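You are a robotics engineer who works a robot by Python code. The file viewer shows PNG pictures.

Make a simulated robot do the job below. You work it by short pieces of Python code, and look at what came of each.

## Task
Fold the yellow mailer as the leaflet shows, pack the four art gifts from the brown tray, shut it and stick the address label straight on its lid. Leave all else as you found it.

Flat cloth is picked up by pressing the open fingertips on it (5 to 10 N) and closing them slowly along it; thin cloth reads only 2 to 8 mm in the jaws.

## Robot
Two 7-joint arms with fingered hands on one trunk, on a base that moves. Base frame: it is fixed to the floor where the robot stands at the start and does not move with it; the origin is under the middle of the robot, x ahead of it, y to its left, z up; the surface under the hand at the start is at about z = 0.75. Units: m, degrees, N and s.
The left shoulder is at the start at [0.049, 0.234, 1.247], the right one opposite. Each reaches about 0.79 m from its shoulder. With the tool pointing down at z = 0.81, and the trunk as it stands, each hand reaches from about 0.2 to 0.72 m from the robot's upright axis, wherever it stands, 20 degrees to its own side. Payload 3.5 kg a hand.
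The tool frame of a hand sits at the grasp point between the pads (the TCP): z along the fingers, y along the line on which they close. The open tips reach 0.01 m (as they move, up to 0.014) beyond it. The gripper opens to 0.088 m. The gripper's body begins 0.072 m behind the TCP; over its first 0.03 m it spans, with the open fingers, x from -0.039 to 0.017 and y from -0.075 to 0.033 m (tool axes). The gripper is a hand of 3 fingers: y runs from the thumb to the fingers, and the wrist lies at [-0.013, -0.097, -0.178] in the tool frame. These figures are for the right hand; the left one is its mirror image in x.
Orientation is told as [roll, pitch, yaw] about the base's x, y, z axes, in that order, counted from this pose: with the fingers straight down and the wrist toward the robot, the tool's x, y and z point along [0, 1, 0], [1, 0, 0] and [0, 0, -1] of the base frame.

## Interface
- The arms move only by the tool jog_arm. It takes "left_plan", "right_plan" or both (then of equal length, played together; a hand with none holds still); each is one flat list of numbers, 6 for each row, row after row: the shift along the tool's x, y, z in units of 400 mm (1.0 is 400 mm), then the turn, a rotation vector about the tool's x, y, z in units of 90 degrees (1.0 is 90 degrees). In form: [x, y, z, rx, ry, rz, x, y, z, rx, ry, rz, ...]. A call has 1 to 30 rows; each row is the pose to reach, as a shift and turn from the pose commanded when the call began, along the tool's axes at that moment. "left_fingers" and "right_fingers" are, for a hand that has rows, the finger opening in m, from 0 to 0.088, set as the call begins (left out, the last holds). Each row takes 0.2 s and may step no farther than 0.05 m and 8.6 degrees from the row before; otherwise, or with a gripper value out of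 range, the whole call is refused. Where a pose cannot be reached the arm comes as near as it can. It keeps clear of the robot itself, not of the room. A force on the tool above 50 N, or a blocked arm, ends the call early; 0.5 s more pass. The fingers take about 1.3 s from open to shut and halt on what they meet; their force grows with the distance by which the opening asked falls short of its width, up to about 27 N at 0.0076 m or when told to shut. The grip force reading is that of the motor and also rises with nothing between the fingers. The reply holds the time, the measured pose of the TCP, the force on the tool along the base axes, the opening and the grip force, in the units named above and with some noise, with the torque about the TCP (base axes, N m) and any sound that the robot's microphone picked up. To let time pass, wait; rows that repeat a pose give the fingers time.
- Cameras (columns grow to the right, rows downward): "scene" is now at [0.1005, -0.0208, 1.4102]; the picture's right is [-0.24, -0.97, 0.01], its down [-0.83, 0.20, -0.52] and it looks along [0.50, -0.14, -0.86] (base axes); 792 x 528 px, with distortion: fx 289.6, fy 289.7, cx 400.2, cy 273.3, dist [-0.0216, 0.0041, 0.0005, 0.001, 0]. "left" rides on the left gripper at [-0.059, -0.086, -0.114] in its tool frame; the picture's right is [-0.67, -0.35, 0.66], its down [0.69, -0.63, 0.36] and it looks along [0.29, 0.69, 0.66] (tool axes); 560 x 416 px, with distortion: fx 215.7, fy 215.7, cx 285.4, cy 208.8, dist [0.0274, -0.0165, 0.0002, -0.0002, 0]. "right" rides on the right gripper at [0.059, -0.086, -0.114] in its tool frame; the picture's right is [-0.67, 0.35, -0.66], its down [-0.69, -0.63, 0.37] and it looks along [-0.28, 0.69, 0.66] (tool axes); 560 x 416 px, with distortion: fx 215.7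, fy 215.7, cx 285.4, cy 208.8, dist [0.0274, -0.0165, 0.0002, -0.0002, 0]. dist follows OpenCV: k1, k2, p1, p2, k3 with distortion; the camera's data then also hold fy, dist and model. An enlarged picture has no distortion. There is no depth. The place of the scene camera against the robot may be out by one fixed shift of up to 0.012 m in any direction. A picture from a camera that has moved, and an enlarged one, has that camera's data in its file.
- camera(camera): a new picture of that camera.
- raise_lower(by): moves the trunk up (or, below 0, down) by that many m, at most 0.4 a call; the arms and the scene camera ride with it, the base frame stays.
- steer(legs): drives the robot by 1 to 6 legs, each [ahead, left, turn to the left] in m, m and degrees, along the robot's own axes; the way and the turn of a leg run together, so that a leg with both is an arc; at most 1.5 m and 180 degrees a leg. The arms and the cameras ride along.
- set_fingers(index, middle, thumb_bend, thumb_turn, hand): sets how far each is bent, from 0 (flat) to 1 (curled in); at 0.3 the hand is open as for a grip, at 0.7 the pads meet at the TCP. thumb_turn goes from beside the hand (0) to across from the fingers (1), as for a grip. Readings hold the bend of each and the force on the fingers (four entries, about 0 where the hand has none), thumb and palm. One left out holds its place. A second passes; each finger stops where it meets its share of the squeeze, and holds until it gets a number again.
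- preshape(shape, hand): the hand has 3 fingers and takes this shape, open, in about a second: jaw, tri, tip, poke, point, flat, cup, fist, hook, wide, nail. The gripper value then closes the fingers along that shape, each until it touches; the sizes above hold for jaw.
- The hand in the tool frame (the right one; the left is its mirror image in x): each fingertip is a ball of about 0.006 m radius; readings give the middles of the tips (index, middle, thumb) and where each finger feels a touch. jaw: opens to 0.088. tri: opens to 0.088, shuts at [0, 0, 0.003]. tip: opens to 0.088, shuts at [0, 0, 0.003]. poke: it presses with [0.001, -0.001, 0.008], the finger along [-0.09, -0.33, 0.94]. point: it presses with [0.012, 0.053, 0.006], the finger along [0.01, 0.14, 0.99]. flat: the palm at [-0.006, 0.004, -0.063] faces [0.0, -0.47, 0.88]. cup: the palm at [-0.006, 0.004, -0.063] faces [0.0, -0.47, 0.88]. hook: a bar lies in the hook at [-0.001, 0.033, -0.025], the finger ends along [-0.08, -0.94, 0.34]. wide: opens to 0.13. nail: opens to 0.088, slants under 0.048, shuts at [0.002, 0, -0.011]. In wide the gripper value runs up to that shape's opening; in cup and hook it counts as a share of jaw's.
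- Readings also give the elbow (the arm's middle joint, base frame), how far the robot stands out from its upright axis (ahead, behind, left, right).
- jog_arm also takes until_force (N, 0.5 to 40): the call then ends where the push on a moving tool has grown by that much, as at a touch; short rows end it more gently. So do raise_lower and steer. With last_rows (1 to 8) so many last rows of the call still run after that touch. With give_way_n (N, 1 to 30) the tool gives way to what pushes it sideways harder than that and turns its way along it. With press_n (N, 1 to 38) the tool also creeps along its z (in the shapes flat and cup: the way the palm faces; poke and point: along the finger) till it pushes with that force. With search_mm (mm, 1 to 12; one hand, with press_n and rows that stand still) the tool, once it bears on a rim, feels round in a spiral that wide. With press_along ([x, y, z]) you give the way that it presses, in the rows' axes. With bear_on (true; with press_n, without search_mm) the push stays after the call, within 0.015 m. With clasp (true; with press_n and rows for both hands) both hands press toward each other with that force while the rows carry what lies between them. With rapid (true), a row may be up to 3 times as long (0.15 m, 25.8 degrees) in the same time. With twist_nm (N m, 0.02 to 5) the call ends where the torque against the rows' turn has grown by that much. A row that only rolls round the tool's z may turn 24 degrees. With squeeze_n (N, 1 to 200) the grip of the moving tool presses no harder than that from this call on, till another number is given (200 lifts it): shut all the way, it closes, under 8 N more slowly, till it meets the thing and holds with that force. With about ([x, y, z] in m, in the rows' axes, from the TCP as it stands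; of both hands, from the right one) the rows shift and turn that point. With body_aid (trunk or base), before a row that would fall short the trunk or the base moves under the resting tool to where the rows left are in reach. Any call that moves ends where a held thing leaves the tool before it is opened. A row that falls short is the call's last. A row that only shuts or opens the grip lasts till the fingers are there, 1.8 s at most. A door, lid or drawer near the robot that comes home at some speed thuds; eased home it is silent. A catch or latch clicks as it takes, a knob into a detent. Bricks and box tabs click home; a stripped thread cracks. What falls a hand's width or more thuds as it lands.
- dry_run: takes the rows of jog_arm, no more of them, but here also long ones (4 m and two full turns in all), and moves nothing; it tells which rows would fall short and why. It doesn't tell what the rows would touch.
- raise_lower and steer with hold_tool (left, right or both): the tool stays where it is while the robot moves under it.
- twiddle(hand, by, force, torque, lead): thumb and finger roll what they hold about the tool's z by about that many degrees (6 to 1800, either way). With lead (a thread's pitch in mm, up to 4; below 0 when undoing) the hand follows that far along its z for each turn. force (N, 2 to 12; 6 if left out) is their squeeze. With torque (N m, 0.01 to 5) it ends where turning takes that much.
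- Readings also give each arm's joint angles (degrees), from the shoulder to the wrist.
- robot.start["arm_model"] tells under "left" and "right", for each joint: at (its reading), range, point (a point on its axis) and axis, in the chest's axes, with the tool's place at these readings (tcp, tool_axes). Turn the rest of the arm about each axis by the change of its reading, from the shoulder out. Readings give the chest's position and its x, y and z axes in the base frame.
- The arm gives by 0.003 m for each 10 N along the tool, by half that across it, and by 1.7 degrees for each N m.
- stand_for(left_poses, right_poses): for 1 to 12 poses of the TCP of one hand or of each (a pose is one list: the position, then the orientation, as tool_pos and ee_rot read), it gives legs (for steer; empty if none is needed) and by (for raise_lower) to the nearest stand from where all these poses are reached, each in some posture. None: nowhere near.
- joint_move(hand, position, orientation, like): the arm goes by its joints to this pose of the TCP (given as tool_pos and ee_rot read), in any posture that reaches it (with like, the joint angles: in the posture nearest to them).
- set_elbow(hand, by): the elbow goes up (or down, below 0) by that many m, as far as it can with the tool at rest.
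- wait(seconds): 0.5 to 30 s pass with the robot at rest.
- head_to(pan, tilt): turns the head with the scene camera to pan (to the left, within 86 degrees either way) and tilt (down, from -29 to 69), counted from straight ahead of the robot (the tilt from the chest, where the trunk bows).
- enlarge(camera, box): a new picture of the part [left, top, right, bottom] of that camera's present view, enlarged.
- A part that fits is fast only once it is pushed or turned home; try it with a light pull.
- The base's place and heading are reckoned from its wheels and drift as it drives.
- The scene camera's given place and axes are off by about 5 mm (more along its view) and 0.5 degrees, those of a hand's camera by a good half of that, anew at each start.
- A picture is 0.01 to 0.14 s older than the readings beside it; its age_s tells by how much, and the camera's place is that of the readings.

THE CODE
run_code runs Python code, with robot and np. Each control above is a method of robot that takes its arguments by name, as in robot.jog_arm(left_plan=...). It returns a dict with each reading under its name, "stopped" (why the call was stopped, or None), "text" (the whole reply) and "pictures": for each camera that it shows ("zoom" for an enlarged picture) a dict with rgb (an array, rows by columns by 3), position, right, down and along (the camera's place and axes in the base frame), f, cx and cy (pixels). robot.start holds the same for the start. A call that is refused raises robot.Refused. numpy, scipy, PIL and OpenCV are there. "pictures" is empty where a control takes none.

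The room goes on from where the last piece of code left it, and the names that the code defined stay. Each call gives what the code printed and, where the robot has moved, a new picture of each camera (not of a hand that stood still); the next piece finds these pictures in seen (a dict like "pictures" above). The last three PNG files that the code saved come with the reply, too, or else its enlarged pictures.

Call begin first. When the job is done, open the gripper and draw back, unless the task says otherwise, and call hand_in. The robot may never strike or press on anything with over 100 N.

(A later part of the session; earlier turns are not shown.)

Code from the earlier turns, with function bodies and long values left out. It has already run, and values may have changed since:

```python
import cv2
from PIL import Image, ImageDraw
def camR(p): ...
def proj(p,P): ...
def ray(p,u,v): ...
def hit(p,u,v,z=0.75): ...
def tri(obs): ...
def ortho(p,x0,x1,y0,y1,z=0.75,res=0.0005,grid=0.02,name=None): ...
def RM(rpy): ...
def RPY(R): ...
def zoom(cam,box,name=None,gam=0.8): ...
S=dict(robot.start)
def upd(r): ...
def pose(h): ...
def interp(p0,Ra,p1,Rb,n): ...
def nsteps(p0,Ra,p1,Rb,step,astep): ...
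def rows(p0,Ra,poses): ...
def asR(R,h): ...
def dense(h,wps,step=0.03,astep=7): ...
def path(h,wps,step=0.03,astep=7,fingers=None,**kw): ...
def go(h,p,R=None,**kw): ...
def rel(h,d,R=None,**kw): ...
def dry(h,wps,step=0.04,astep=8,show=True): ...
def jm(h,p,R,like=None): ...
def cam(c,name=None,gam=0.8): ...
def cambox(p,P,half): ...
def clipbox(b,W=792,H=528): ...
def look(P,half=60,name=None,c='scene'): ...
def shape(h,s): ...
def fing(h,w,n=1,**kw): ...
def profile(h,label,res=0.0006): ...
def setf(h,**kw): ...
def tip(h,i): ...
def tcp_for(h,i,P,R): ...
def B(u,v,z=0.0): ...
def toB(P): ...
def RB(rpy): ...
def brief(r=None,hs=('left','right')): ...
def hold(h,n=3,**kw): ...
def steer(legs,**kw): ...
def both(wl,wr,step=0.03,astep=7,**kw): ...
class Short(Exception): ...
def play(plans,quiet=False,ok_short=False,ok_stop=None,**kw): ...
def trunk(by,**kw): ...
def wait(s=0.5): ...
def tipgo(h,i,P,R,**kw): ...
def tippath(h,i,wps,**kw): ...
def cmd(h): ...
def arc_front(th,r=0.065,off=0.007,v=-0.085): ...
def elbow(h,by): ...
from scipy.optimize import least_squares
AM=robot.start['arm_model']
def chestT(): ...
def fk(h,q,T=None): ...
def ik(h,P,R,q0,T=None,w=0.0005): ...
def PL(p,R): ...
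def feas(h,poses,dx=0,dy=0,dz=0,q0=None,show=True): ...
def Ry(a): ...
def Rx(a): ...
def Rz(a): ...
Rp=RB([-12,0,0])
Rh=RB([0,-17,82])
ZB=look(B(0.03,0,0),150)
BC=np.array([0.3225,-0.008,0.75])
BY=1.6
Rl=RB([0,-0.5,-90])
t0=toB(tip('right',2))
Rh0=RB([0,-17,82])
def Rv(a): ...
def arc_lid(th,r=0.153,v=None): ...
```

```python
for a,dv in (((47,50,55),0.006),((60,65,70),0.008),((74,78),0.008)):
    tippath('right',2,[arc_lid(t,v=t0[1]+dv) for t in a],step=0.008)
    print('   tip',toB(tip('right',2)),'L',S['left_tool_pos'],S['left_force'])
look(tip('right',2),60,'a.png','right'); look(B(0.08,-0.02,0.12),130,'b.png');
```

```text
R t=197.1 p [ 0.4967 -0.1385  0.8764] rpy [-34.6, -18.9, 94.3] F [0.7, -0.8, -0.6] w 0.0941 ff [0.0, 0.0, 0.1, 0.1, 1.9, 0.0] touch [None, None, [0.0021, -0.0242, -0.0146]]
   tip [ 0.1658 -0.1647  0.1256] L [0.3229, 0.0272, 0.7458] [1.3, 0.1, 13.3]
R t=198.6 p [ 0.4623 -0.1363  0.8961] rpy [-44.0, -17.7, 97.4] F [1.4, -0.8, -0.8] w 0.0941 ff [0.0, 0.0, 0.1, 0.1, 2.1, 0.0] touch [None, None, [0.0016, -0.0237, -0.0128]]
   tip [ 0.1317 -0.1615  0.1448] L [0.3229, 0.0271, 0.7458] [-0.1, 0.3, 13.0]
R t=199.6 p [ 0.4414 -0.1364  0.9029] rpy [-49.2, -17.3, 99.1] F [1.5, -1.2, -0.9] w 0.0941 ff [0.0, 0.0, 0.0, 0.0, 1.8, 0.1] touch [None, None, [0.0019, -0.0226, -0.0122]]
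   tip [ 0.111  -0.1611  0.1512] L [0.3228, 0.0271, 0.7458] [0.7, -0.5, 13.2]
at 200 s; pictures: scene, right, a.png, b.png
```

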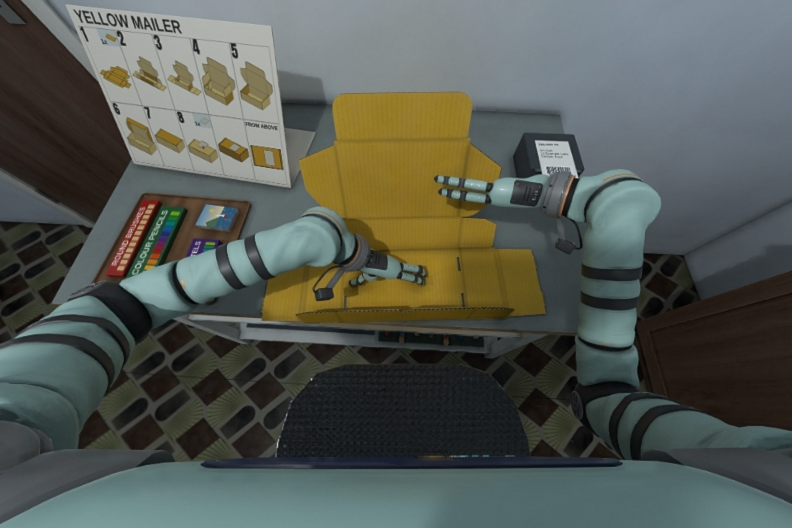

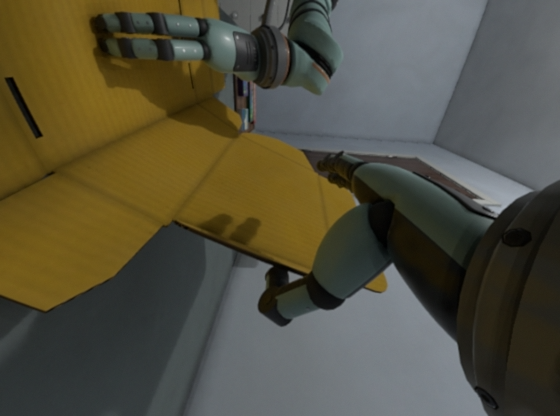

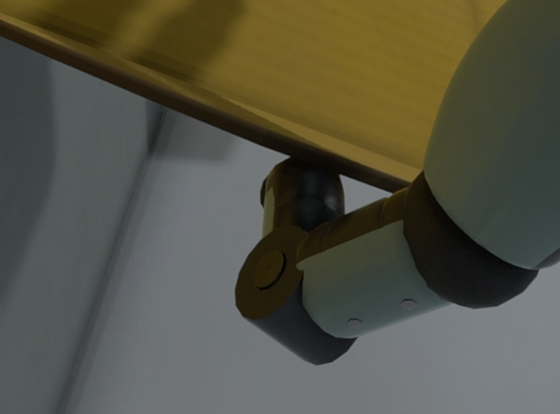

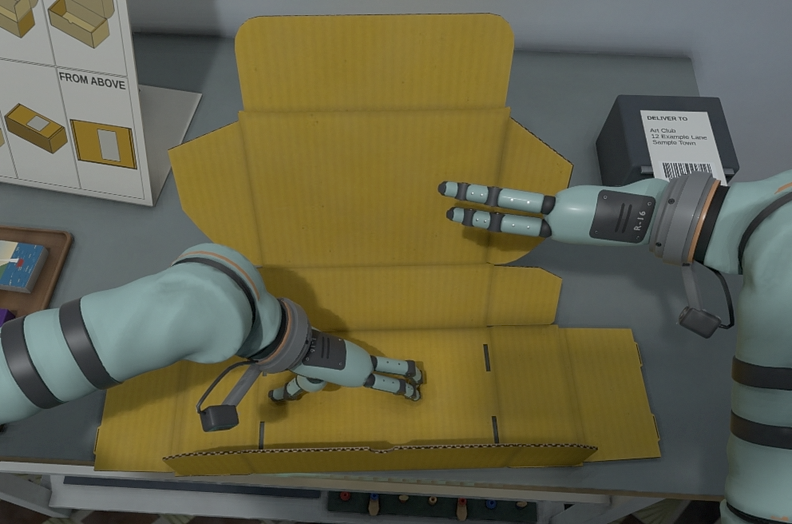

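```python
ANG=dict(F=91,Bk=0,Lid=0,Tuck=0,WL=0,WR=0,eFL=0,eFR=0,eBL=0,eBR=0,SL=0,SR=0,pL=0,pR=0,iL=0,iR=0)
def T4(R=np.eye(3),t=(0,0,0)):
    M=np.eye(4);M[:3,:3]=R;M[:3,3]=t;return M
def frames(A,bc=None,by=None):
    bc=BC if bc is None else bc; by=BY if by is None else by
    Fr={'base':T4(Rz(by),np.array(bc)+[0,0,0.001])}
    Fr['F']=Fr['base']@T4(Ry(A['F']),(-0.079,0,0))
    Fr['Bk']=Fr['base']@T4(Ry(-A['Bk']),(0.079,0,0))
    Fr['Lid']=Fr['Bk']@T4(Ry(-A['Lid']),(0.075,0,0))
    Fr['Tuck']=Fr['Lid']@T4(Ry(-A['Tuck']),(0.153,0,0))
    for s,n in((1,'L'),(-1,'R')):
        Fr['W'+n]=Fr['Lid']@T4(Rx(s*A['W'+n]),(0,s*0.1125,0))
        Fr['eF'+n]=Fr['F']@T4(Rx(s*A['eF'+n]),(0,s*0.121,0))
        Fr['eB'+n]=Fr['Bk']@T4(Rx(s*A['eB'+n]),(0,s*0.121,0))
        Fr['S'+n]=Fr['base']@T4(Rx(s*A['S'+n]),(0,s*0.1235,0))
        Fr['p'+n]=Fr['S'+n]@T4(Rx(s*A['p'+n]),(0,s*0.077,0))
        Fr['i'+n]=Fr['p'+n]@T4(Rx(s*A['i'+n]),(0,s*0.007,0))
    return Fr
POLY={'base':[(-.079,-.1235),(.079,-.1235),(.079,.1235),(-.079,.1235)],
'F':[(0,-.122),(-.0745,-.122),(-.0745,.122),(0,.122)],
'Bk':[(0,-.122),(.075,-.122),(.075,.122),(0,.122)],
'Lid':[(0,-.1145),(.153,-.1145),(.153,.1145),(0,.1145)],
'Tuck':[(0,-.1095),(.05,-.1095),(.064,-.104),(.07,-.09),(.07,.09),(.064,.104),(.05,.1095),(0,.1095)]}
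for s,n in((1,'L'),(-1,'R')):
    POLY['W'+n]=[(0.003,0),(0.015,s*.025),(0.04,s*.05),(0.066,s*.068),(0.124,s*.068),(0.147,0)]
    POLY['eF'+n]=[(-.002,0),(-.002,s*.073),(-.056,s*.073),(-.07,s*.05),(-.072,0)]
    POLY['eB'+n]=[(.002,0),(.002,s*.073),(.056,s*.073),(.07,s*.05),(.072,0)]
    POLY['S'+n]=[(-.08,0),(-.08,s*.077),(.08,s*.077),(.08,0)]
    POLY['p'+n]=[(-.076,0),(-.076,s*.007),(.076,s*.007),(.076,0)]
    POLY['i'+n]=[(-.076,0),(-.0725,s*.0735),(.0725,s*.0735),(.076,0)]
def MP(Fr,k,a,b,c=0): return (Fr[k]@np.array([a,b,c,1.]))[:3]
def overlay(p,name,A=None,gam=0.75):
    Fr=frames(ANG if A is None else A)
    im=np.clip((p['rgb']/255.)**gam*255,0,255).astype(np.uint8).copy()
    for k,poly in POLY.items():
        pts=[]
        for i in range(len(poly)):
            a=np.array(poly[i]);b=np.array(poly[(i+1)%len(poly)])
            pts+=[MP(Fr,k,*(a+(b-a)*t)) for t in np.arange(0,1,0.2)]
        uv=proj(p,pts)
        for i in range(len(uv)):
            a,b=uv[i],uv[(i+1)%len(uv)]
            if np.abs(a).max()<3000 and np.abs(b).max()<3000: cv2.line(im,tuple(int(round(x*4)) for x in a),tuple(int(round(x*4)) for x in b),(255,0,0),1,cv2.LINE_AA,2)
    if name: Image.fromarray(im).save(name)
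    return im
def fit(obs,free,pose_free=False,commit=True):
    global BC,BY
    x0=[ANG[k] for k in free]+([BC[0]*1000,BC[1]*1000,BY] if pose_free else [])
    def f(x):
        A=dict(ANG); A.update(dict(zip(free,x)))
        Fr=frames(A,[x[-3]/1000,x[-2]/1000,0.75],x[-1]) if pose_free else frames(A)
        return np.concatenate([proj(p,MP(Fr,k,a,b))[0]-np.array(uv) for p,k,a,b,uv in obs]+[(np.array(x)-x0)*0.003])
    s=least_squares(f,x0)
    print('fit',{k:round(v,1) for k,v in zip(free,s.x)},s.x[len(free):],'res',np.round(s.fun[:2*len(obs)],1))
    if commit:
        ANG.update(dict(zip(free,s.x)))
        if pose_free: BC=np.array([s.x[-3]/1000,s.x[-2]/1000,0.75]); BY=s.x[-1]
Z=look(B(0.08,-0.02,0.12),130)
ANG.update(Bk=60,Lid=5,WR=30)
fit([(Z,'Lid',.153,.1145,(239,111)),(Z,'Lid',.153,-.1145,(509,108)),(Z,'Lid',0,-.1145,(494,264)),(Z,'Lid',0,.1145,(259,266)),(Z,'WR',.124,-.068,(573,164)),(Z,'WL',.124,.068,(169,150)),(Z,'eBR',.056,-.073,(562,278)),(Z,'Tuck',.07,0,(375,14))],['Bk','Lid','WR','Tuck'])
overlay(Z,'a.png');
```

```text
fit {'Bk': np.float64(62.2), 'Lid': np.float64(4.5), 'WR': np.float64(44.0), 'Tuck': np.float64(3.9)} [] res [-3.8  1.8 -0.6 -1.3 -8.3 -0.3  2.3  3.5 -1.  -1.5 -4.1 -0.6 -2.5  0.2 -3.6  0.4]
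at 200 s; pictures: a.png
```

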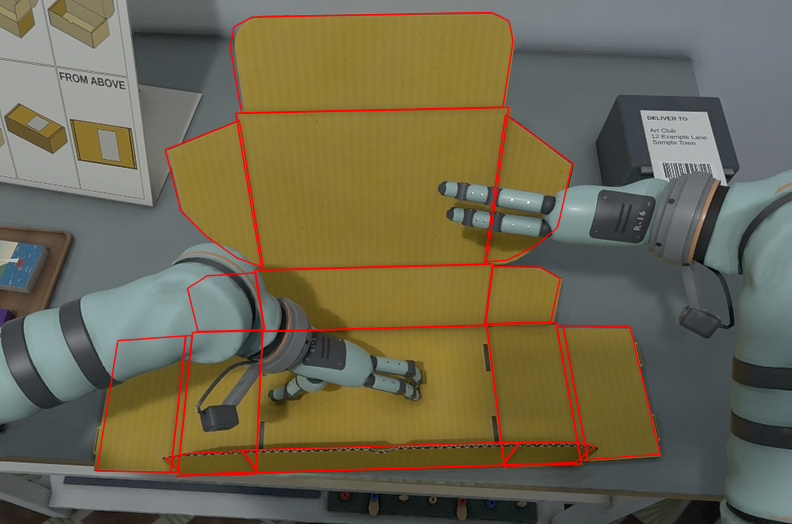

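```python
for a,dv in (((81,84,87),0.011),((90,93,96,99),0.014)):
    tippath('right',2,[arc_lid(t,v=t0[1]+dv) for t in a],step=0.008)
    print('   tip',toB(tip('right',2)),'L',S['left_tool_pos'],S['left_force'])
look(tip('right',2),60,'a.png','right'); Z=look(B(0.06,-0.02,0.14),140,'b.png');
```

```text
R t=201.3 p [ 0.4181 -0.1339  0.9053] rpy [-54.5, -16.3, 100.7] F [0.6, -0.1, -0.3] w 0.0941 ff [0.0, 0.0, 0.1, 0.0, 1.6, 0.0] touch [None, None, [0.002, -0.022, -0.013]]
   tip [ 0.088  -0.1579  0.1533] L [0.3231, 0.0272, 0.7458] [-0.1, 0.1, 13.8]
R t=203.8 p [ 0.3854 -0.1314  0.904 ] rpy [-62.1, -15.4, 102.2] F [0.3, 0.3, -0.2] w 0.0928 ff [0.1, 0.0, 0.0, 0.1, 0.0, 0.1] touch None
   tip [ 0.0553 -0.1546  0.1519] L [0.3232, 0.0271, 0.7459] [0.9, -0.7, 13.7]
at 204 s; pictures: scene, right, a.png, b.png
```

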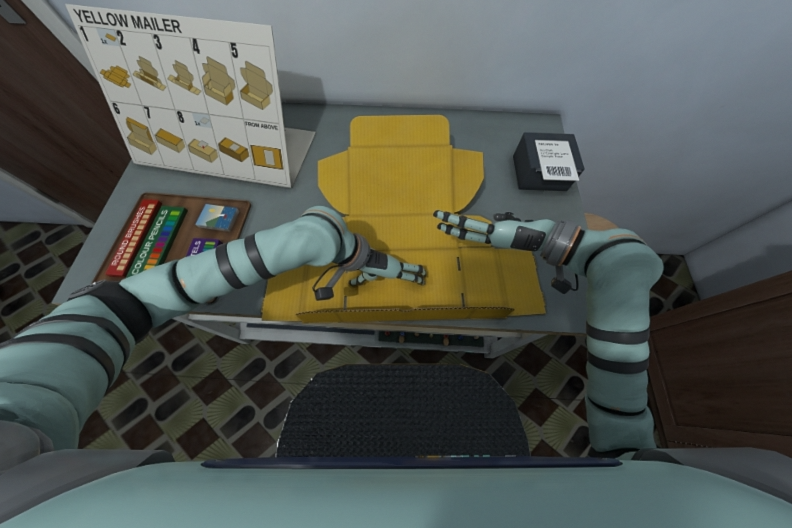

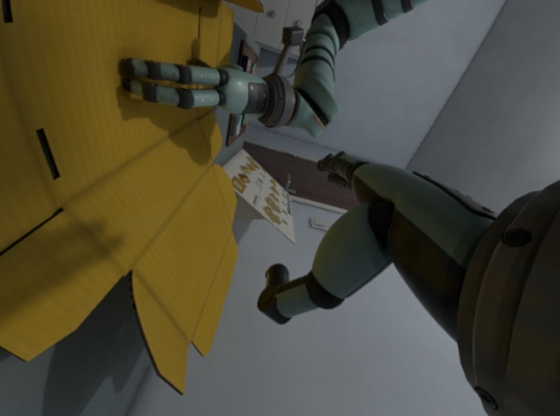

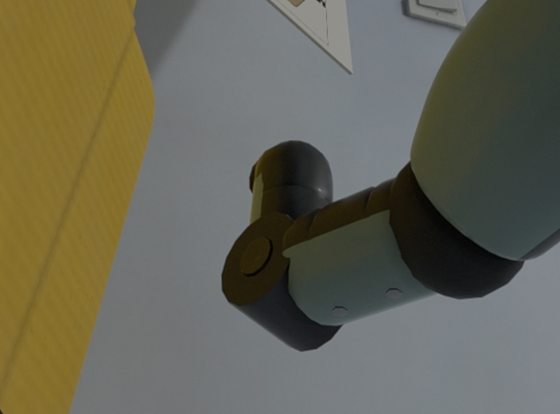

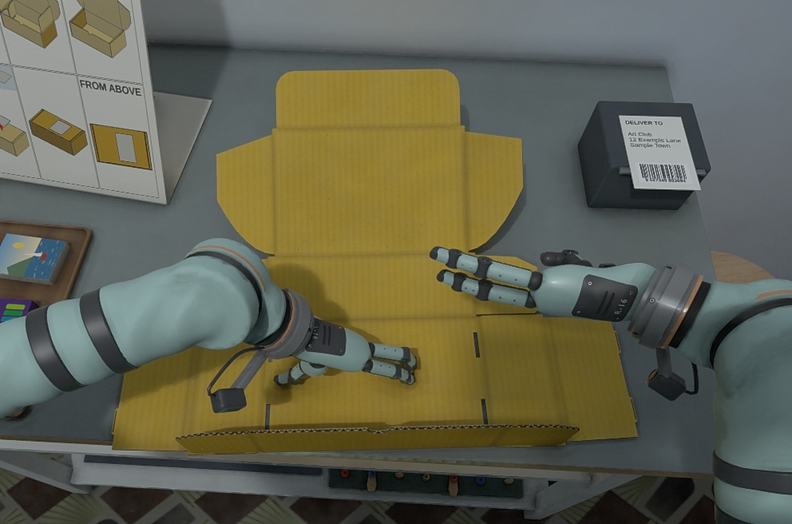

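```python
ANG.update(Bk=25,Lid=0,WR=30,Tuck=0)
fit([(Z,'Lid',.153,.1145,(272,129)),(Z,'Lid',.153,-.1145,(464,125)),(Z,'Lid',0,-.1145,(470,252)),(Z,'Lid',0,.1145,(275,255)),(Z,'WR',.124,-.068,(521,138)),(Z,'WL',.124,.068,(217,153)),(Z,'Tuck',.07,0,(368,70))],['Bk','Lid','WR','Tuck'])
ZRr=look(B(0.2,-0.15,0.06),130,None,'right')
overlay(ZRr,'b.png'); overlay(Z,'a.png');
```

```text
fit {'Bk': np.float64(28.1), 'Lid': np.float64(-8.0), 'WR': np.float64(19.4), 'Tuck': np.float64(0.5)} [] res [-1.2  0.1 -1.4 -0.3 -2.3 -1.3 -1.8  0.7  0.1 -0.  -1.5  1.1 -2.7 -0. ]
at 204 s; pictures: b.png, a.png
```

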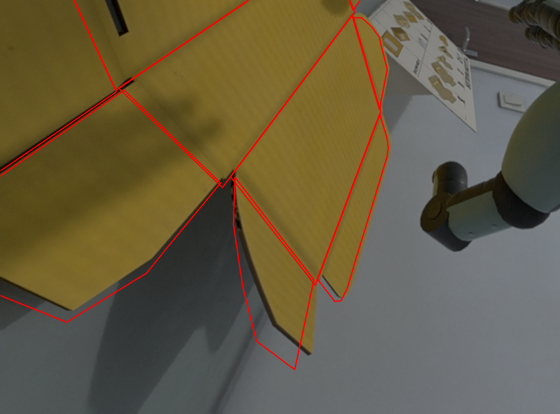

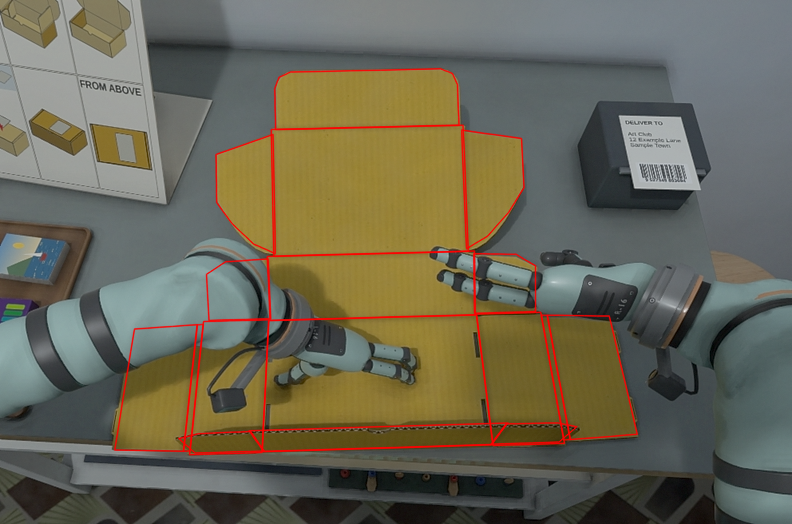

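```python
def chain(k,t,L,side,ratio=0.7):
    k=np.array(k,float);t=np.array(t,float);D=np.linalg.norm(t-k)
    def pts(b):
        a=np.array([0,b,b+ratio*b]); return np.cumsum(np.c_[np.cos(a),np.sin(a)]*np.array(L)[:,None],0)
    bs=np.linspace(0,2.0,101); ds=np.array([np.linalg.norm(pts(b)[-1]) for b in bs]); b=bs[np.argmin(abs(ds-D))]
    P=pts(b); e=P[-1]/np.linalg.norm(P[-1]); n=np.array([-e[1],e[0]])
    ex=(t-k)/D; ny=np.cross([side,0,0],ex); ny/=np.linalg.norm(ny)
    sc=D/np.linalg.norm(P[-1])
    return [k]+[k+ex*(p@e)*sc+ny*(p@n) for p in P]
def hand_spheres(h,tips=None):
    tips=np.array(S[h+'_fingertips'] if tips is None else tips,float); m=1 if h=='right' else -1
    out=[]
    def seg(a,b,ra,rb,name,n=4):
        for s in np.linspace(0,1,n+1): out.append((np.array(a)+(np.array(b)-np.array(a))*s,ra+(rb-ra)*s,name))
    for i,(nm,k) in enumerate((('index',(m*0.010,0.024,-0.068)),('middle',(-m*0.011,0.026,-0.071)))):
        c=chain(k,tips[i],(0.040,0.0235,0.015),1)
        seg(c[0],c[1],.0075,.007,nm+'1');seg(c[1],c[2],.007,.0065,nm+'2',3);seg(c[2],c[2]+(c[3]-c[2])*.5,.0065,.006,nm+'3',1);out.append((tips[i],.006,nm+'tip'))
    c=chain((m*0.004,-0.027,-0.086),tips[2],(0.043,0.031,0.019),-1,ratio=THR[h])
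    seg(c[0],c[0]+(c[1]-c[0])*.7,.012,.013,'thumb1');seg(c[1],c[2],.009,.007,'thumb2');seg(c[2],c[2]+(c[3]-c[2])*.5,.007,.006,'thumb3',1);out.append((tips[2],.006,'thumbtip'))
    for x in(-0.011,0.008): seg((m*x,0.018,-0.074),(m*x,-0.042,-0.110),.011,.013,'palm',6)
    seg((-m*.003,-0.056,-0.125),(-m*.013,-0.097,-0.178),.034,.052,'wrist',3)
    out.append((np.array([m*0.062,-0.094,-0.122]),.022,'cam')); seg((m*0.02,-0.07,-0.125),(m*0.055,-0.09,-0.122),.008,.008,'camarm',2)
    return out
THR={'left':1.0,'right':1.0}
def pdist(Fm,poly,X):
    L=(X-Fm[:3,3])@Fm[:3,:3]; cont=np.array(poly,np.float32)*1000
    d=np.array([-cv2.pointPolygonTest(cont,(float(x*1000),float(y*1000)),True)/1000 for x,y in L[:,:2]])
    return np.hypot(np.maximum(d,0),L[:,2])-0.001
OBS={'stand':((0.561,-0.402,0.75),(0.68,-0.283,0.829)),'label':((0.529,-0.386,0.826),(0.645,-0.302,0.830))}
LEAF=[(T4(),None)]
def clear(h,p,R,A=None,tips=None,lim=0.006,skip=(),sp=None,ret=False):
    sp=hand_spheres(h,tips) if sp is None else sp
    X=np.array([p+R@s[0] for s in sp]); r=np.array([s[1] for s in sp]); nm=[s[2] for s in sp]
    Fr=frames(ANG if A is None else A); res={}
    def add(k,d):
        for i in np.where(d<lim)[0]:
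            if nm[i] in skip or k in skip: continue
            key=k+':'+nm[i]; res[key]=min(res.get(key,9),round(float(d[i])*1000))
    for k,poly in POLY.items(): add(k,pdist(Fr[k],poly,X)-r)
    on=(X[:,0]>0.2335+0.059*X[:,1]-r)&(X[:,1]>-0.42-r)
    add('table',np.where(on,X[:,2]-0.75-r,1))
    for k,(lo,hi) in OBS.items(): add(k,np.linalg.norm(np.maximum(np.maximum(np.array(lo)-X,X-np.array(hi)),0),axis=1)-r)
    return res
def AA(**kw): A=dict(ANG);A.update(kw);return A
JAW={'right':[[0.0046,0.0495,0.002],[-0.0087,0.0497,0.003],[0,-0.0497,0.001]],'left':[[-0.005,0.0492,0.002],[0.009,0.0498,0.0035],[0,-0.0497,0.001]]}
Rr0=np.array([[0,0,1],[1,0,0],[0,1,0.]]).T
def Rpush(rho,al): return Rz(BY)@Ry(90-rho)@Rr0@Rx(al)
FT=np.array([-0.002,0.0496,0.0025])
def push_pose(th,lid=3,b=-0.100,c=-0.008,a=0.042):
    A=AA(Bk=th,Lid=lid); P=MP(frames(A),'Lid',a,b,c)
    rho=np.interp(th,[25,60,130],[48,62,95]); al=np.interp(th,[25,60,130],[15,22,28])
    R=Rpush(rho,al); return P-R@FT,R,A
ps=[]
for b in(-0.20,-0.16,-0.13,-0.10):
    p,R,A=push_pose(28,-8,b,-0.014); print(b,clear('right',p,R,A,JAW['right'])); ps.append((p,R))
pL=B(-0.074,-0.01,0.012); RL=RB([-10,0,0])
for th in(30,50,70,90,110,130):
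    p,R,A=push_pose(th); print(th,clear('right',p,R,A,JAW['right']),clear('left',pL,RL,A,JAW['left'],lim=0.015)); ps.append((p,R))
feas('right',ps);
```

```text
-0.2 {}
-0.16 {}
-0.13 {}
-0.1 {'Lid:indextip': 4}
30 {'Lid:index2': 4, 'Lid:index3': 2, 'Lid:indextip': -1, 'Lid:middle2': 5, 'Lid:middle3': 4, 'Lid:middletip': 3, 'WR:index2': 4, 'WR:index3': 3, 'WR:middle2': 5, 'WR:middle3': 5} {'base:index3': 9, 'base:indextip': 3, 'base:middle2': 9, 'base:middle3': 6, 'base:middletip': -1, 'F:palm': 5, 'table:index3': 9, 'table:indextip': 5, 'table:middle2': 9, 'table:middle3': 8, 'table:middletip': 1}
50 {'Lid:index3': 4, 'Lid:indextip': 1, 'Lid:middle2': 5, 'Lid:middle3': 3, 'Lid:middletip': 2, 'WR:index3': 5, 'WR:middle2': 5, 'WR:middle3': 5} {'base:index3': 9, 'base:indextip': 3, 'base:middle2': 9, 'base:middle3': 6, 'base:middletip': -1, 'F:palm': 5, 'table:index3': 9, 'table:indextip': 5, 'table:middle2': 9, 'table:middle3': 8, 'table:middletip': 1}
70 {'Lid:index3': 6, 'Lid:indextip': 2, 'Lid:middle2': 4, 'Lid:middle3': 2, 'Lid:middletip': 0, 'WR:middle2': 4, 'WR:middle3': 4} {'base:index3': 9, 'base:indextip': 3, 'base:middle2': 9, 'base:middle3': 6, 'base:middletip': -1, 'F:palm': 5, 'table:index3': 9, 'table:indextip': 5, 'table:middle2': 9, 'table:middle3': 8, 'table:middletip': 1}
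90 {'Lid:indextip': 3, 'Lid:middle2': 3, 'Lid:middle3': 1, 'Lid:middletip': -1, 'WR:middle2': 3, 'WR:middle3': 3} {'base:index3': 9, 'base:indextip': 3, 'base:middle2': 9, 'base:middle3': 6, 'base:middletip': -1, 'F:palm': 5, 'table:index3': 9, 'table:indextip': 5, 'table:middle2': 9, 'table:middle3': 8, 'table:middletip': 1}
110 {'Lid:indextip': 4, 'Lid:middle2': 2, 'Lid:middle3': 0, 'Lid:middletip': -2, 'WR:middle2': 2, 'WR:middle3': 2} {'base:index3': 9, 'base:indextip': 3, 'base:middle2': 9, 'base:middle3': 6, 'base:middletip': -1, 'F:palm': 5, 'table:index3': 9, 'table:indextip': 5, 'table:middle2': 9, 'table:middle3': 8, 'table:middletip': 1}
130 {'Lid:indextip': 5, 'Lid:middle2': 1, 'Lid:middle3': -1, 'Lid:middletip': -3, 'WR:middle2': 1, 'WR:middle3': 1} {'base:index3': 9, 'base:indextip': 3, 'base:middle2': 9, 'base:middle3': 6, 'base:middletip': -1, 'F:palm': 5, 'Tuck:wrist': 8, 'table:index3': 9, 'table:indextip': 5, 'table:middle2': 9, 'table:middle3': 8, 'table:middletip': 1}
    right [ 0.484 -0.219  0.82 ] err 0.0058 3.0 [  29.   36.  -11.   62.  -90.   85. -169.] elb [ 0.16 -0.4   0.92] wr [ 0.44 -0.41  0.85]
    right [ 0.482 -0.179  0.82 ] err 0.0011 0.6 [  30.   32.  -13.   63.  -90.   82. -169.] elb [ 0.16 -0.38  0.91] wr [ 0.44 -0.38  0.84]
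    right [ 0.482 -0.149  0.82 ] err 0.0000 0.0 [  30.   29.  -13.   65.  -91.   79. -166.] elb [ 0.16 -0.37  0.9 ] wr [ 0.44 -0.35  0.84]
    right [ 0.481 -0.119  0.82 ] err 0.0000 0.0 [  30.   27.  -14.   67.  -93.   76. -163.] elb [ 0.16 -0.35  0.9 ] wr [ 0.44 -0.32  0.84]
    right [ 0.475 -0.12   0.836] err 0.0000 0.0 [  29.   28.  -14.   72.  -93.   75. -160.] elb [ 0.16 -0.36  0.9 ] wr [ 0.44 -0.32  0.86]
    right [ 0.447 -0.124  0.863] err 0.0000 0.0 [  25.   29.  -12.   80.  -91.   77. -166.] elb [ 0.14 -0.37  0.89] wr [ 0.42 -0.32  0.87]
    right [ 0.41  -0.127  0.879] err 0.0038 2.2 [  19.   30.  -10.   90.  -90.   76. -169.] elb [ 0.1  -0.38  0.88] wr [ 0.39 -0.33  0.88]
    right [ 0.368 -0.13   0.881] err 0.0123 7.0 [  11.   33.  -10.  102.  -90.   71. -169.] elb [ 0.07 -0.4   0.88] wr [ 0.34 -0.32  0.9 ]
    right [ 0.327 -0.132  0.869] err 0.0240 13.4 [   5.   38.  -12.  113.  -90.   63. -169.] elb [ 0.03 -0.42  0.9 ] wr [ 0.3  -0.32  0.91]
    right [ 0.291 -0.134  0.843] err 0.0368 20.8 [   1.   47.  -19.  120.  -90.   49. -169.] elb [ 0.02 -0.45  0.92] wr [ 0.26 -0.31  0.91]
at 204 s; pictures: none, as the robot has not moved
```

```python
print(S['right_joint angles'])
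def margin(h,q):
    lo,hi=np.array(AM[h]['range']).T; return np.minimum(q-lo,hi-q).min()
def families(h,poses,dx=0,dy=0,dz=0,show=3):
    out=[]
    for q0 in ([20,30,-10,100,90,-100,0],[20,30,-10,100,90,-100,90],[60,45,-70,100,100,-90,60],[20,30,-10,100,-80,90,150],[20,30,-10,100,-80,90,-120],[20,25,-30,90,20,-70,0],[60,45,-70,90,-50,70,-100],[60,45,-70,90,140,-60,-40]):
        r=feas(h,poses,dx,dy,dz,q0,False)
        err=max(x[1] for x in r); m=min(margin(h,x[0]) for x in r); jump=max([np.abs(r[i+1][0]-r[i][0]).max() for i in range(len(r)-1)]+[0])
        out.append((err>0.002,-m,jump,err,r))
    out.sort(key=lambda x:(x[0],x[2]>60,x[1]))
    for o in out[:show]: print('fam err %.4f margin %.0f jump %.0f'%(o[3],-o[1],o[2]),np.round(o[4][0][0]),np.round(o[4][-1][0]))
    return out
F_=families('right',ps,show=6)
feas('right',ps,q0=[30,30,-10,65,90,-80,0]);
```

```text
[1.0, 12.1, 2.2, 130.1, 90.7, -75.2, -84.5]
fam err 0.0000 margin 28 jump 11 [  32.   22.   13.   55.  126. -106.   67.] [   3.    6.   13.   98.  136. -115.   37.]
fam err 0.0000 margin 27 jump 11 [  32.   26.    6.   55.  130. -101.   64.] [   2.   11.    9.   98.  137. -108.   33.]
fam err 0.0000 margin 26 jump 12 [ 32.  30.  -1.  55. 136. -96.  61.] [   2.   16.    4.   98.  138. -100.   28.]
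fam err 0.0000 margin 11 jump 11 [ 34.  40. -24.  55. 153. -83.  50.] [  3.  32. -12.  98. 146. -80.  12.]
fam err 0.0000 margin 3 jump 11 [ 36.  44. -32.  56. 161. -79.  45.] [  4.  39. -18.  98. 151. -73.   5.]
fam err 0.0000 margin 3 jump 13 [ 47.  53. -65.  56. -29.  71. 169.] [ 26.  63. -59. 100. -17.  55. 115.]
    right [ 0.484 -0.219  0.82 ] err 0.0000 0.0 [ 32.  30.  -1.  55. 136. -96.  61.] elb [ 0.17 -0.37  0.91] wr [ 0.45 -0.42  0.84]
    right [ 0.482 -0.179  0.82 ] err 0.0000 0.0 [ 30.  27.  -3.  61. 131. -90.  62.] elb [ 0.16 -0.36  0.9 ] wr [ 0.45 -0.38  0.84]
    right [ 0.482 -0.149  0.82 ] err 0.0000 0.0 [ 30.  24.  -4.  65. 127. -86.  63.] elb [ 0.16 -0.35  0.89] wr [ 0.44 -0.35  0.84]
    right [ 0.481 -0.119  0.82 ] err 0.0000 0.0 [ 29.  22.  -6.  67. 123. -82.  63.] elb [ 0.16 -0.33  0.89] wr [ 0.44 -0.32  0.84]
    right [ 0.475 -0.12   0.836] err 0.0000 0.0 [ 28.  23.  -6.  72. 124. -82.  66.] elb [ 0.15 -0.34  0.88] wr [ 0.44 -0.32  0.86]
    right [ 0.447 -0.124  0.863] err 0.0000 0.0 [ 24.  23.  -4.  79. 128. -85.  62.] elb [ 0.13 -0.35  0.88] wr [ 0.42 -0.32  0.87]
    right [ 0.41  -0.127  0.879] err 0.0000 0.0 [ 19.  23.  -2.  88. 131. -87.  57.] elb [ 0.11 -0.35  0.87] wr [ 0.39 -0.33  0.88]
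    right [ 0.368 -0.13   0.881] err 0.0000 0.0 [ 12.  21.   1.  95. 132. -90.  49.] elb [ 0.07 -0.35  0.86] wr [ 0.36 -0.33  0.87]
    right [ 0.327 -0.132  0.869] err 0.0000 0.0 [  6.  19.   2.  98. 135. -94.  39.] elb [ 0.04 -0.34  0.85] wr [ 0.32 -0.33  0.86]
    right [ 0.291 -0.134  0.843] err 0.0000 0.0 [   2.   16.    3.   98.  138. -100.   28.] elb [ 0.01 -0.33  0.85] wr [ 0.3  -0.34  0.83]
at 204 s; pictures: none, as the robot has not moved
```

```python
def check(h,wps,A=None,tips=None,lim=0.004,skip=(),doreach=True):
    ps=dense(h,wps,0.012,5); sp=hand_spheres(h,tips); tot={}
    for i,(p,R) in enumerate(ps):
        for k,v in clear(h,p,R,A,lim=lim,skip=skip,sp=sp).items():
            if k not in tot or v<tot[k][0]: tot[k]=(v,round(i/len(ps),2))
    txt=''
    if doreach: txt=dry(h,wps,show=False)['text'].split('\n')[0]
    print('check',h,tot,txt); return tot,('every row' in txt)
path('left',[(cmd('left')[0]+[0,0,0.10],None)],quiet=True)
shape('left','jaw'); fing('left',0.088,quiet=True)
wl=[(B(-0.04,0.02,0.12),RB([-5,0,-45])),(B(-0.074,-0.01,0.11),RL),(B(-0.074,-0.01,0.02),RL)]
check('left',wl)
shape('right','jaw'); fing('right',0.088,quiet=True)
p0,R0p,A0=push_pose(28,-8,-0.205,-0.014)
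wr=[([0.40,-0.22,0.93],RB([-20,0,85])),(p0+[-0.04,-0.02,0.10],R0p),(p0,R0p)]
check('right',wr)
```

```text
jaw [0.29, 0.29, 0.26, 0.97] [[-0.0048, 0.0507, 0.0022], [0.0091, 0.0526, 0.0016], [-0.0006, -0.0525, 0.0002]] 0.088
check left {} every row is in reach
jaw [0.3, 0.29, 0.33, 1.0] [[0.0046, 0.0499, 0.0022], [-0.0087, 0.0523, 0.003], [0.0013, -0.0485, 0.0017]] 0.0812
check right {} right hand would fall short: row 3 (row 3: joint 7 at its end (1 is at the shoulder); short by 0.019 m and 0.0 degrees; another posture of the arm reaches the last pose; with body_aid the robot looks for a place from which the rows are in reach)
at 209 s; pictures: scene, right, left
```

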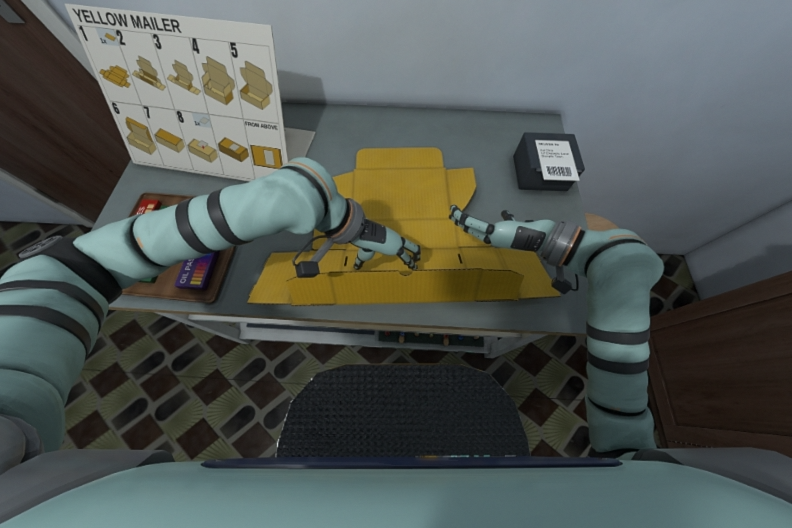

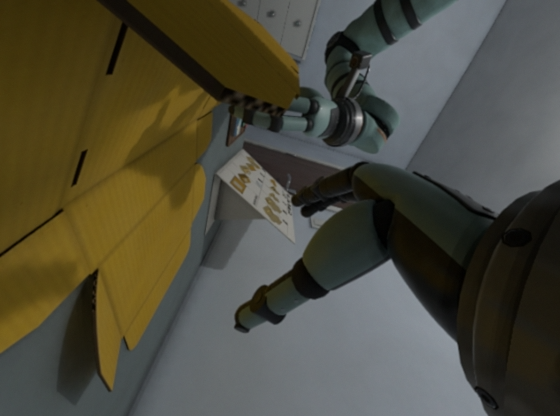

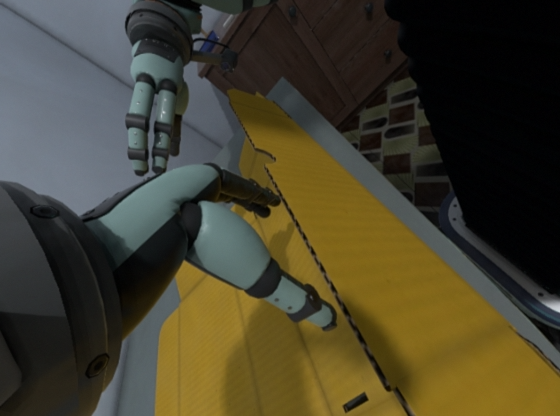

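```python
brief()
Z=look(B(0.06,-0.02,0.06),140,'a.png')
overlay(Z,'b.png');
```

```text
L t=207.9 p [0.323  0.0277 0.8405] rpy [0.0, -0.6, -88.2] F [-1.1, -0.8, -0.2] w 0.0832 ff [0.0, 0.0, 0.1, 0.1, 0.0, 0.1] touch 
R t=207.9 p [ 0.3858 -0.1312  0.9039] rpy [-61.9, -15.4, 102.2] F [0.0, -0.4, -0.1] w 0.0809 ff [0.1, 0.1, 0.1, 0.0, 0.0, 0.0] touch
at 212 s; pictures: a.png, b.png
```

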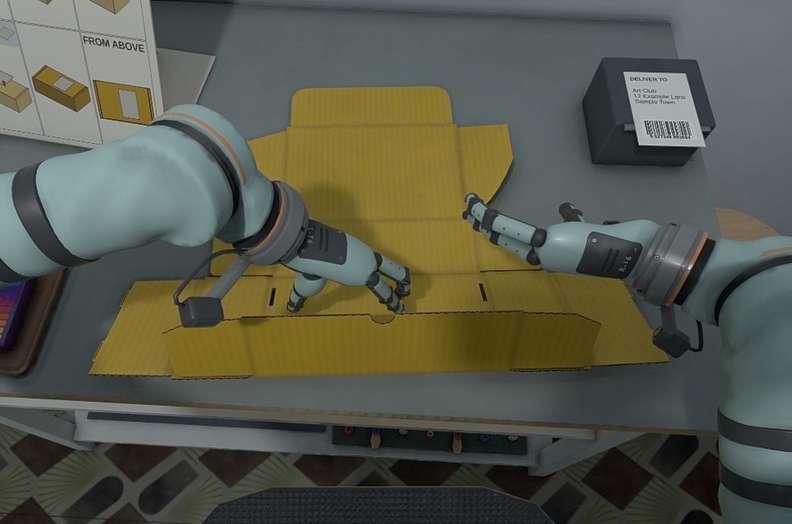

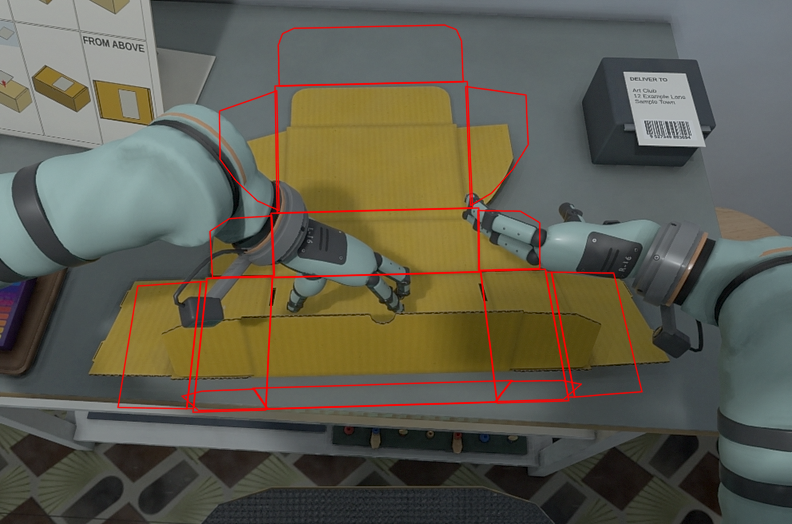

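```python
Rl=RB([0,0,-90])
go('left',B(0.012,0.037,0.088),Rl,quiet=True)
go('left',B(0.012,0.037,0.014),Rl,step=0.006)
hold('left',5,press_n=5,bear_on=True)
Z=look(B(0.06,-0.02,0.06),140)
overlay(Z,'a.png');
```

```text
L t=217.5 p [0.3347 0.0294 0.7625] rpy [0.0, 0.1, -88.4] F [0.7, -0.1, -0.1] w 0.0832 ff [0.0, 0.0, 0.1, 0.1, 0.0, 0.1] touch None
L t=219.1 p [0.3339 0.0288 0.7624] rpy [0.0, -0.4, -88.3] F [-0.2, 1.0, 5.0] w 0.0829 ff [0.0, 4.5, 0.1, 0.0, 0.0, 0.0] touch [None, [0.0081, 0.0521, 0.0079], None]
at 221 s; pictures: scene, left, a.png
```

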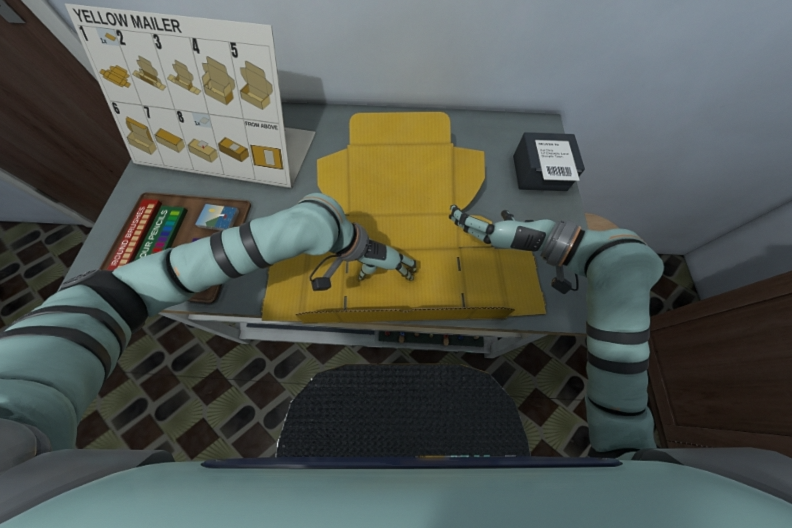

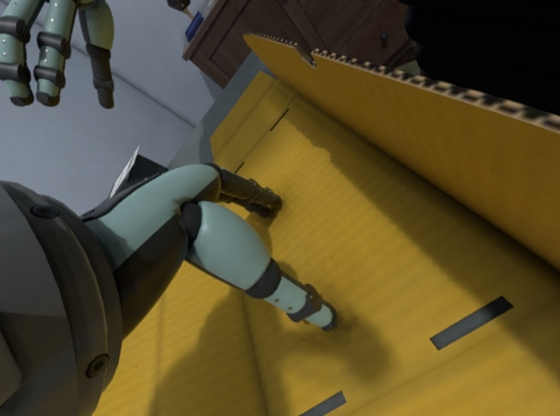

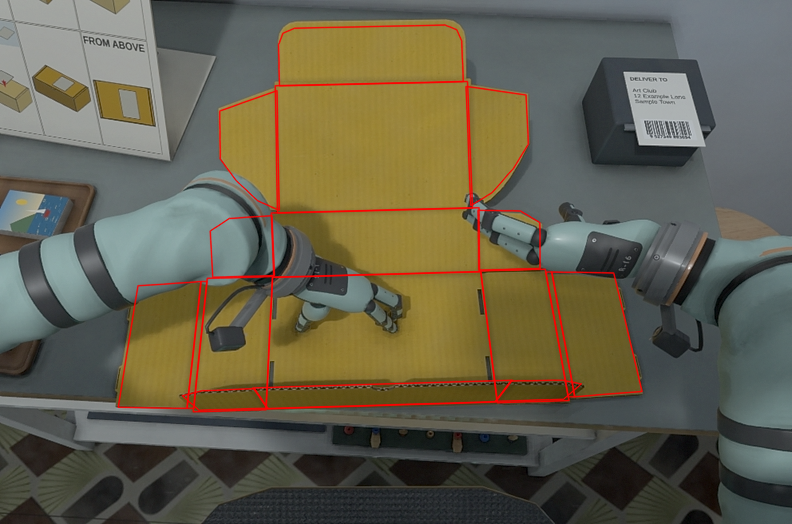

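```python
ANG.update(Bk=29,Lid=-6,WR=22)
go('right',[0.39,-0.22,0.98],None)
jm('right',[0.42,-0.24,0.97],R0p,like=[25,25,0,90,130,-100,60])
print(S['right_joint angles'])
p0,R0p,A0=push_pose(29,-6,-0.205,-0.014)
wr=[(p0+[-0.03,-0.01,0.08],R0p),(p0,R0p)]+[push_pose(29,-6,-0.10,-0.014)[:2]]
check('right',wr)
```

```text
R t=224.0 p [ 0.3902 -0.2191  0.9816] rpy [-62.2, -15.4, 102.3] F [-0.6, -0.8, -0.2] w 0.0809 ff [0.1, 0.0, 0.1, 0.0, 0.1, 0.0] touch None
R t=227.1 p [ 0.4207 -0.2398  0.9699] rpy [103.0, 39.1, 22.0] F [0.1, -0.1, 0.4] w 0.0809 ff [0.1, 0.1, 0.0, 0.0, 0.0, 0.0] touch None
[17.8, 46.0, 3.3, 95.6, 142.3, -87.1, 84.7]
check right {'Lid:indextip': (3, 0.92), 'WR:indextip': (3, 0.92)} every row is in reach
at 228 s; pictures: scene, right
```

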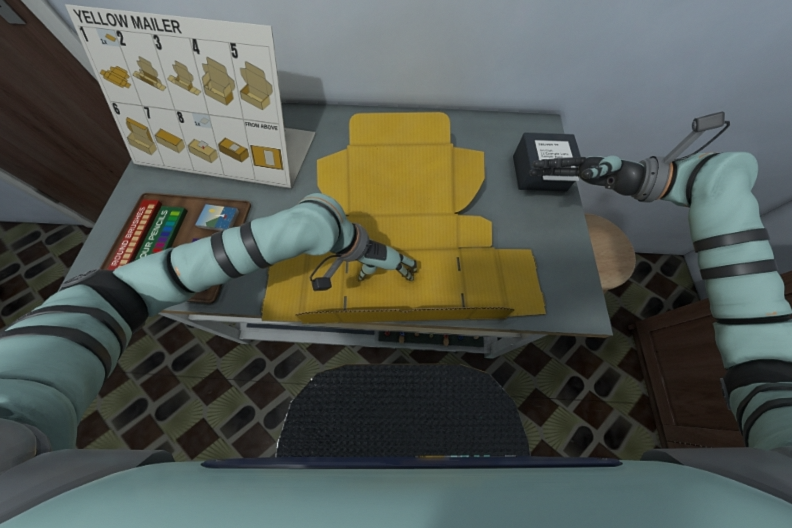

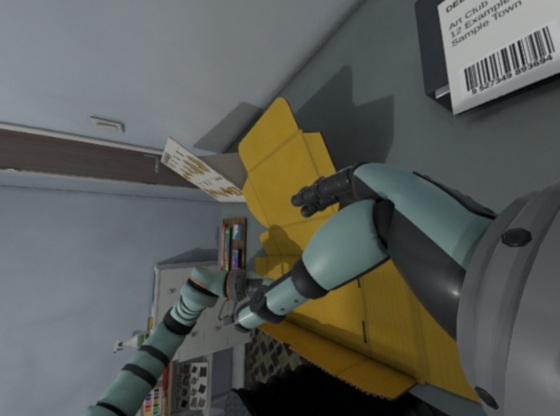

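```python
path('right',wr[:2],step=0.02)
zoom('right',[150,100,430,330],'a.png',0.6)
go('right',*push_pose(29,-6,-0.10,-0.015)[:2],step=0.012)
zoom('right',[150,100,430,330],'b.png',0.6);
```

```text
R t=232.5 p [ 0.4832 -0.2243  0.8225] rpy [103.1, 38.3, 21.7] F [0.3, 0.4, 0.0] w 0.0809 ff [0.0, 0.0, 0.0, 0.0, 0.0, 0.0] touch None
R t=236.1 p [ 0.4805 -0.1194  0.8232] rpy [103.2, 38.5, 22.0] F [0.9, -0.5, -0.4] w 0.0809 ff [0.0, 0.0, 0.0, 0.0, 0.1, 0.1] touch None
at 237 s; pictures: scene, right, left, a.png, b.png
```

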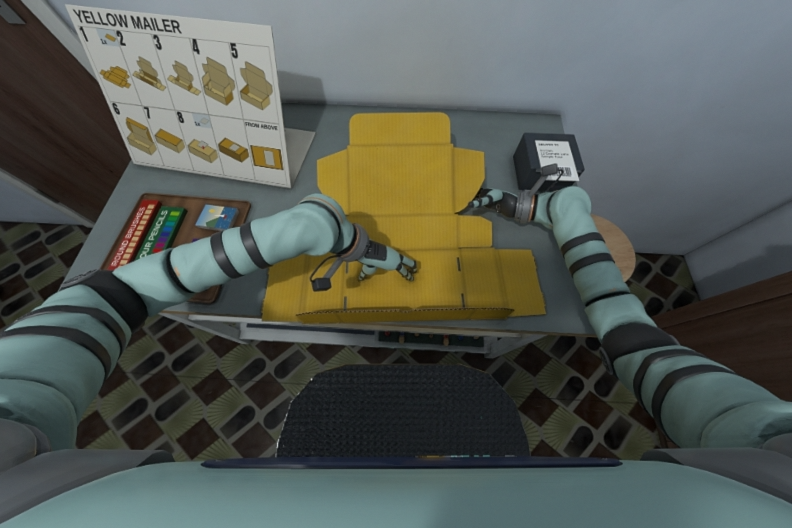

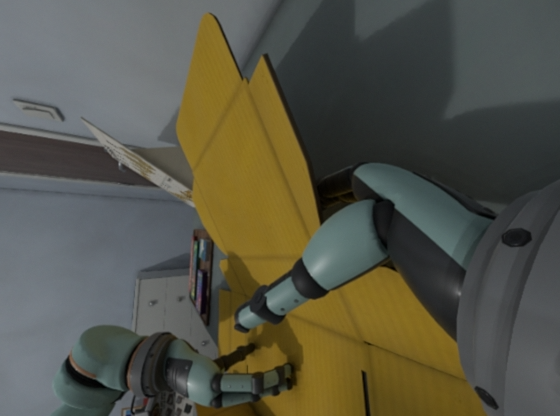

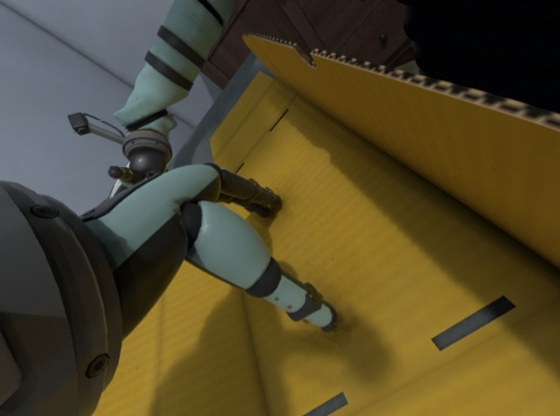

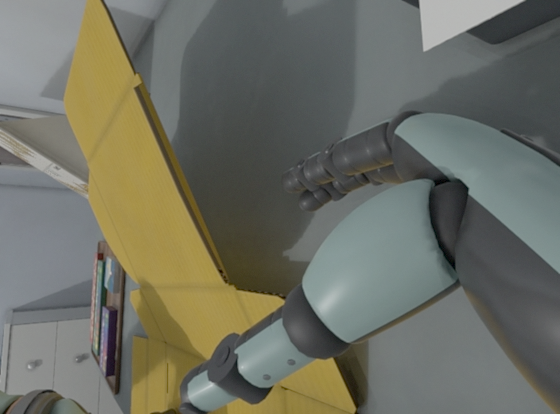

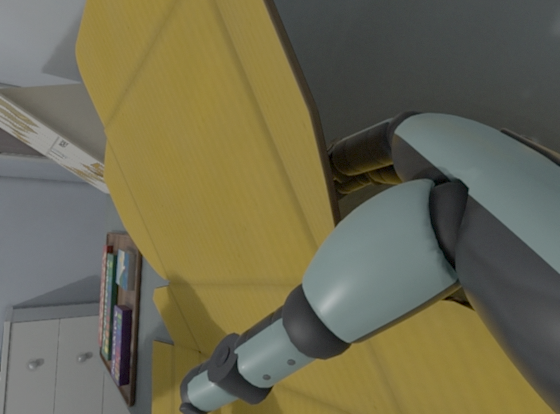

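```python
hold('left',5,press_n=14,bear_on=True)
for a in ((29,34,39,44),(49,54,59,64),(69,74,79)):
    path('right',[push_pose(t,0)[:2] for t in a],step=0.008)
    print('   L',S['left_tool_pos'],S['left_force'])
Z=look(B(0.06,-0.02,0.12),140)
overlay(Z,'a.png',AA(Bk=79,Lid=0));
```

```text
L t=240.6 p [0.3325 0.028  0.7616] rpy [0.3, -1.3, -88.5] F [0.7, 4.1, 15.0] w 0.0879 ff [0.0, 14.4, 0.0, 0.1, 0.6, 0.0] touch [None, [0.0079, 0.0516, 0.0085], [-0.0002, -0.05, 0.0075]]
R t=243.1 p [ 0.4567 -0.1224  0.8544] rpy [102.6, 32.6, 24.2] F [1.3, -0.7, -1.0] w 0.0797 ff [1.1, 0.0, 0.0, 0.0, 0.0, 0.0] touch [[0.0064, 0.0443, 0.003], None, None]
   L [0.3325, 0.0282, 0.7614] [0.3, 3.9, 13.5]
R t=245.7 p [ 0.4236 -0.127   0.8727] rpy [100.2, 24.1, 25.6] F [1.2, 1.0, -2.1] w 0.0798 ff [1.8, 0.1, 0.0, 0.0, 0.0, 0.0] touch [[0.0046, 0.0373, 0.0056], None, None]
   L [0.3327, 0.0285, 0.7613] [-0.7, 3.7, 13.1]
R t=247.7 p [ 0.3936 -0.1292  0.8814] rpy [98.1, 17.4, 26.8] F [1.3, -0.1, -1.2] w 0.0802 ff [2.0, 0.0, 0.0, 0.0, 0.0, 0.1] touch [[0.0042, 0.0363, 0.0054], None, None]
   L [0.3326, 0.0284, 0.7613] [-0.1, 3.7, 13.1]
at 249 s; pictures: scene, right, a.png
```

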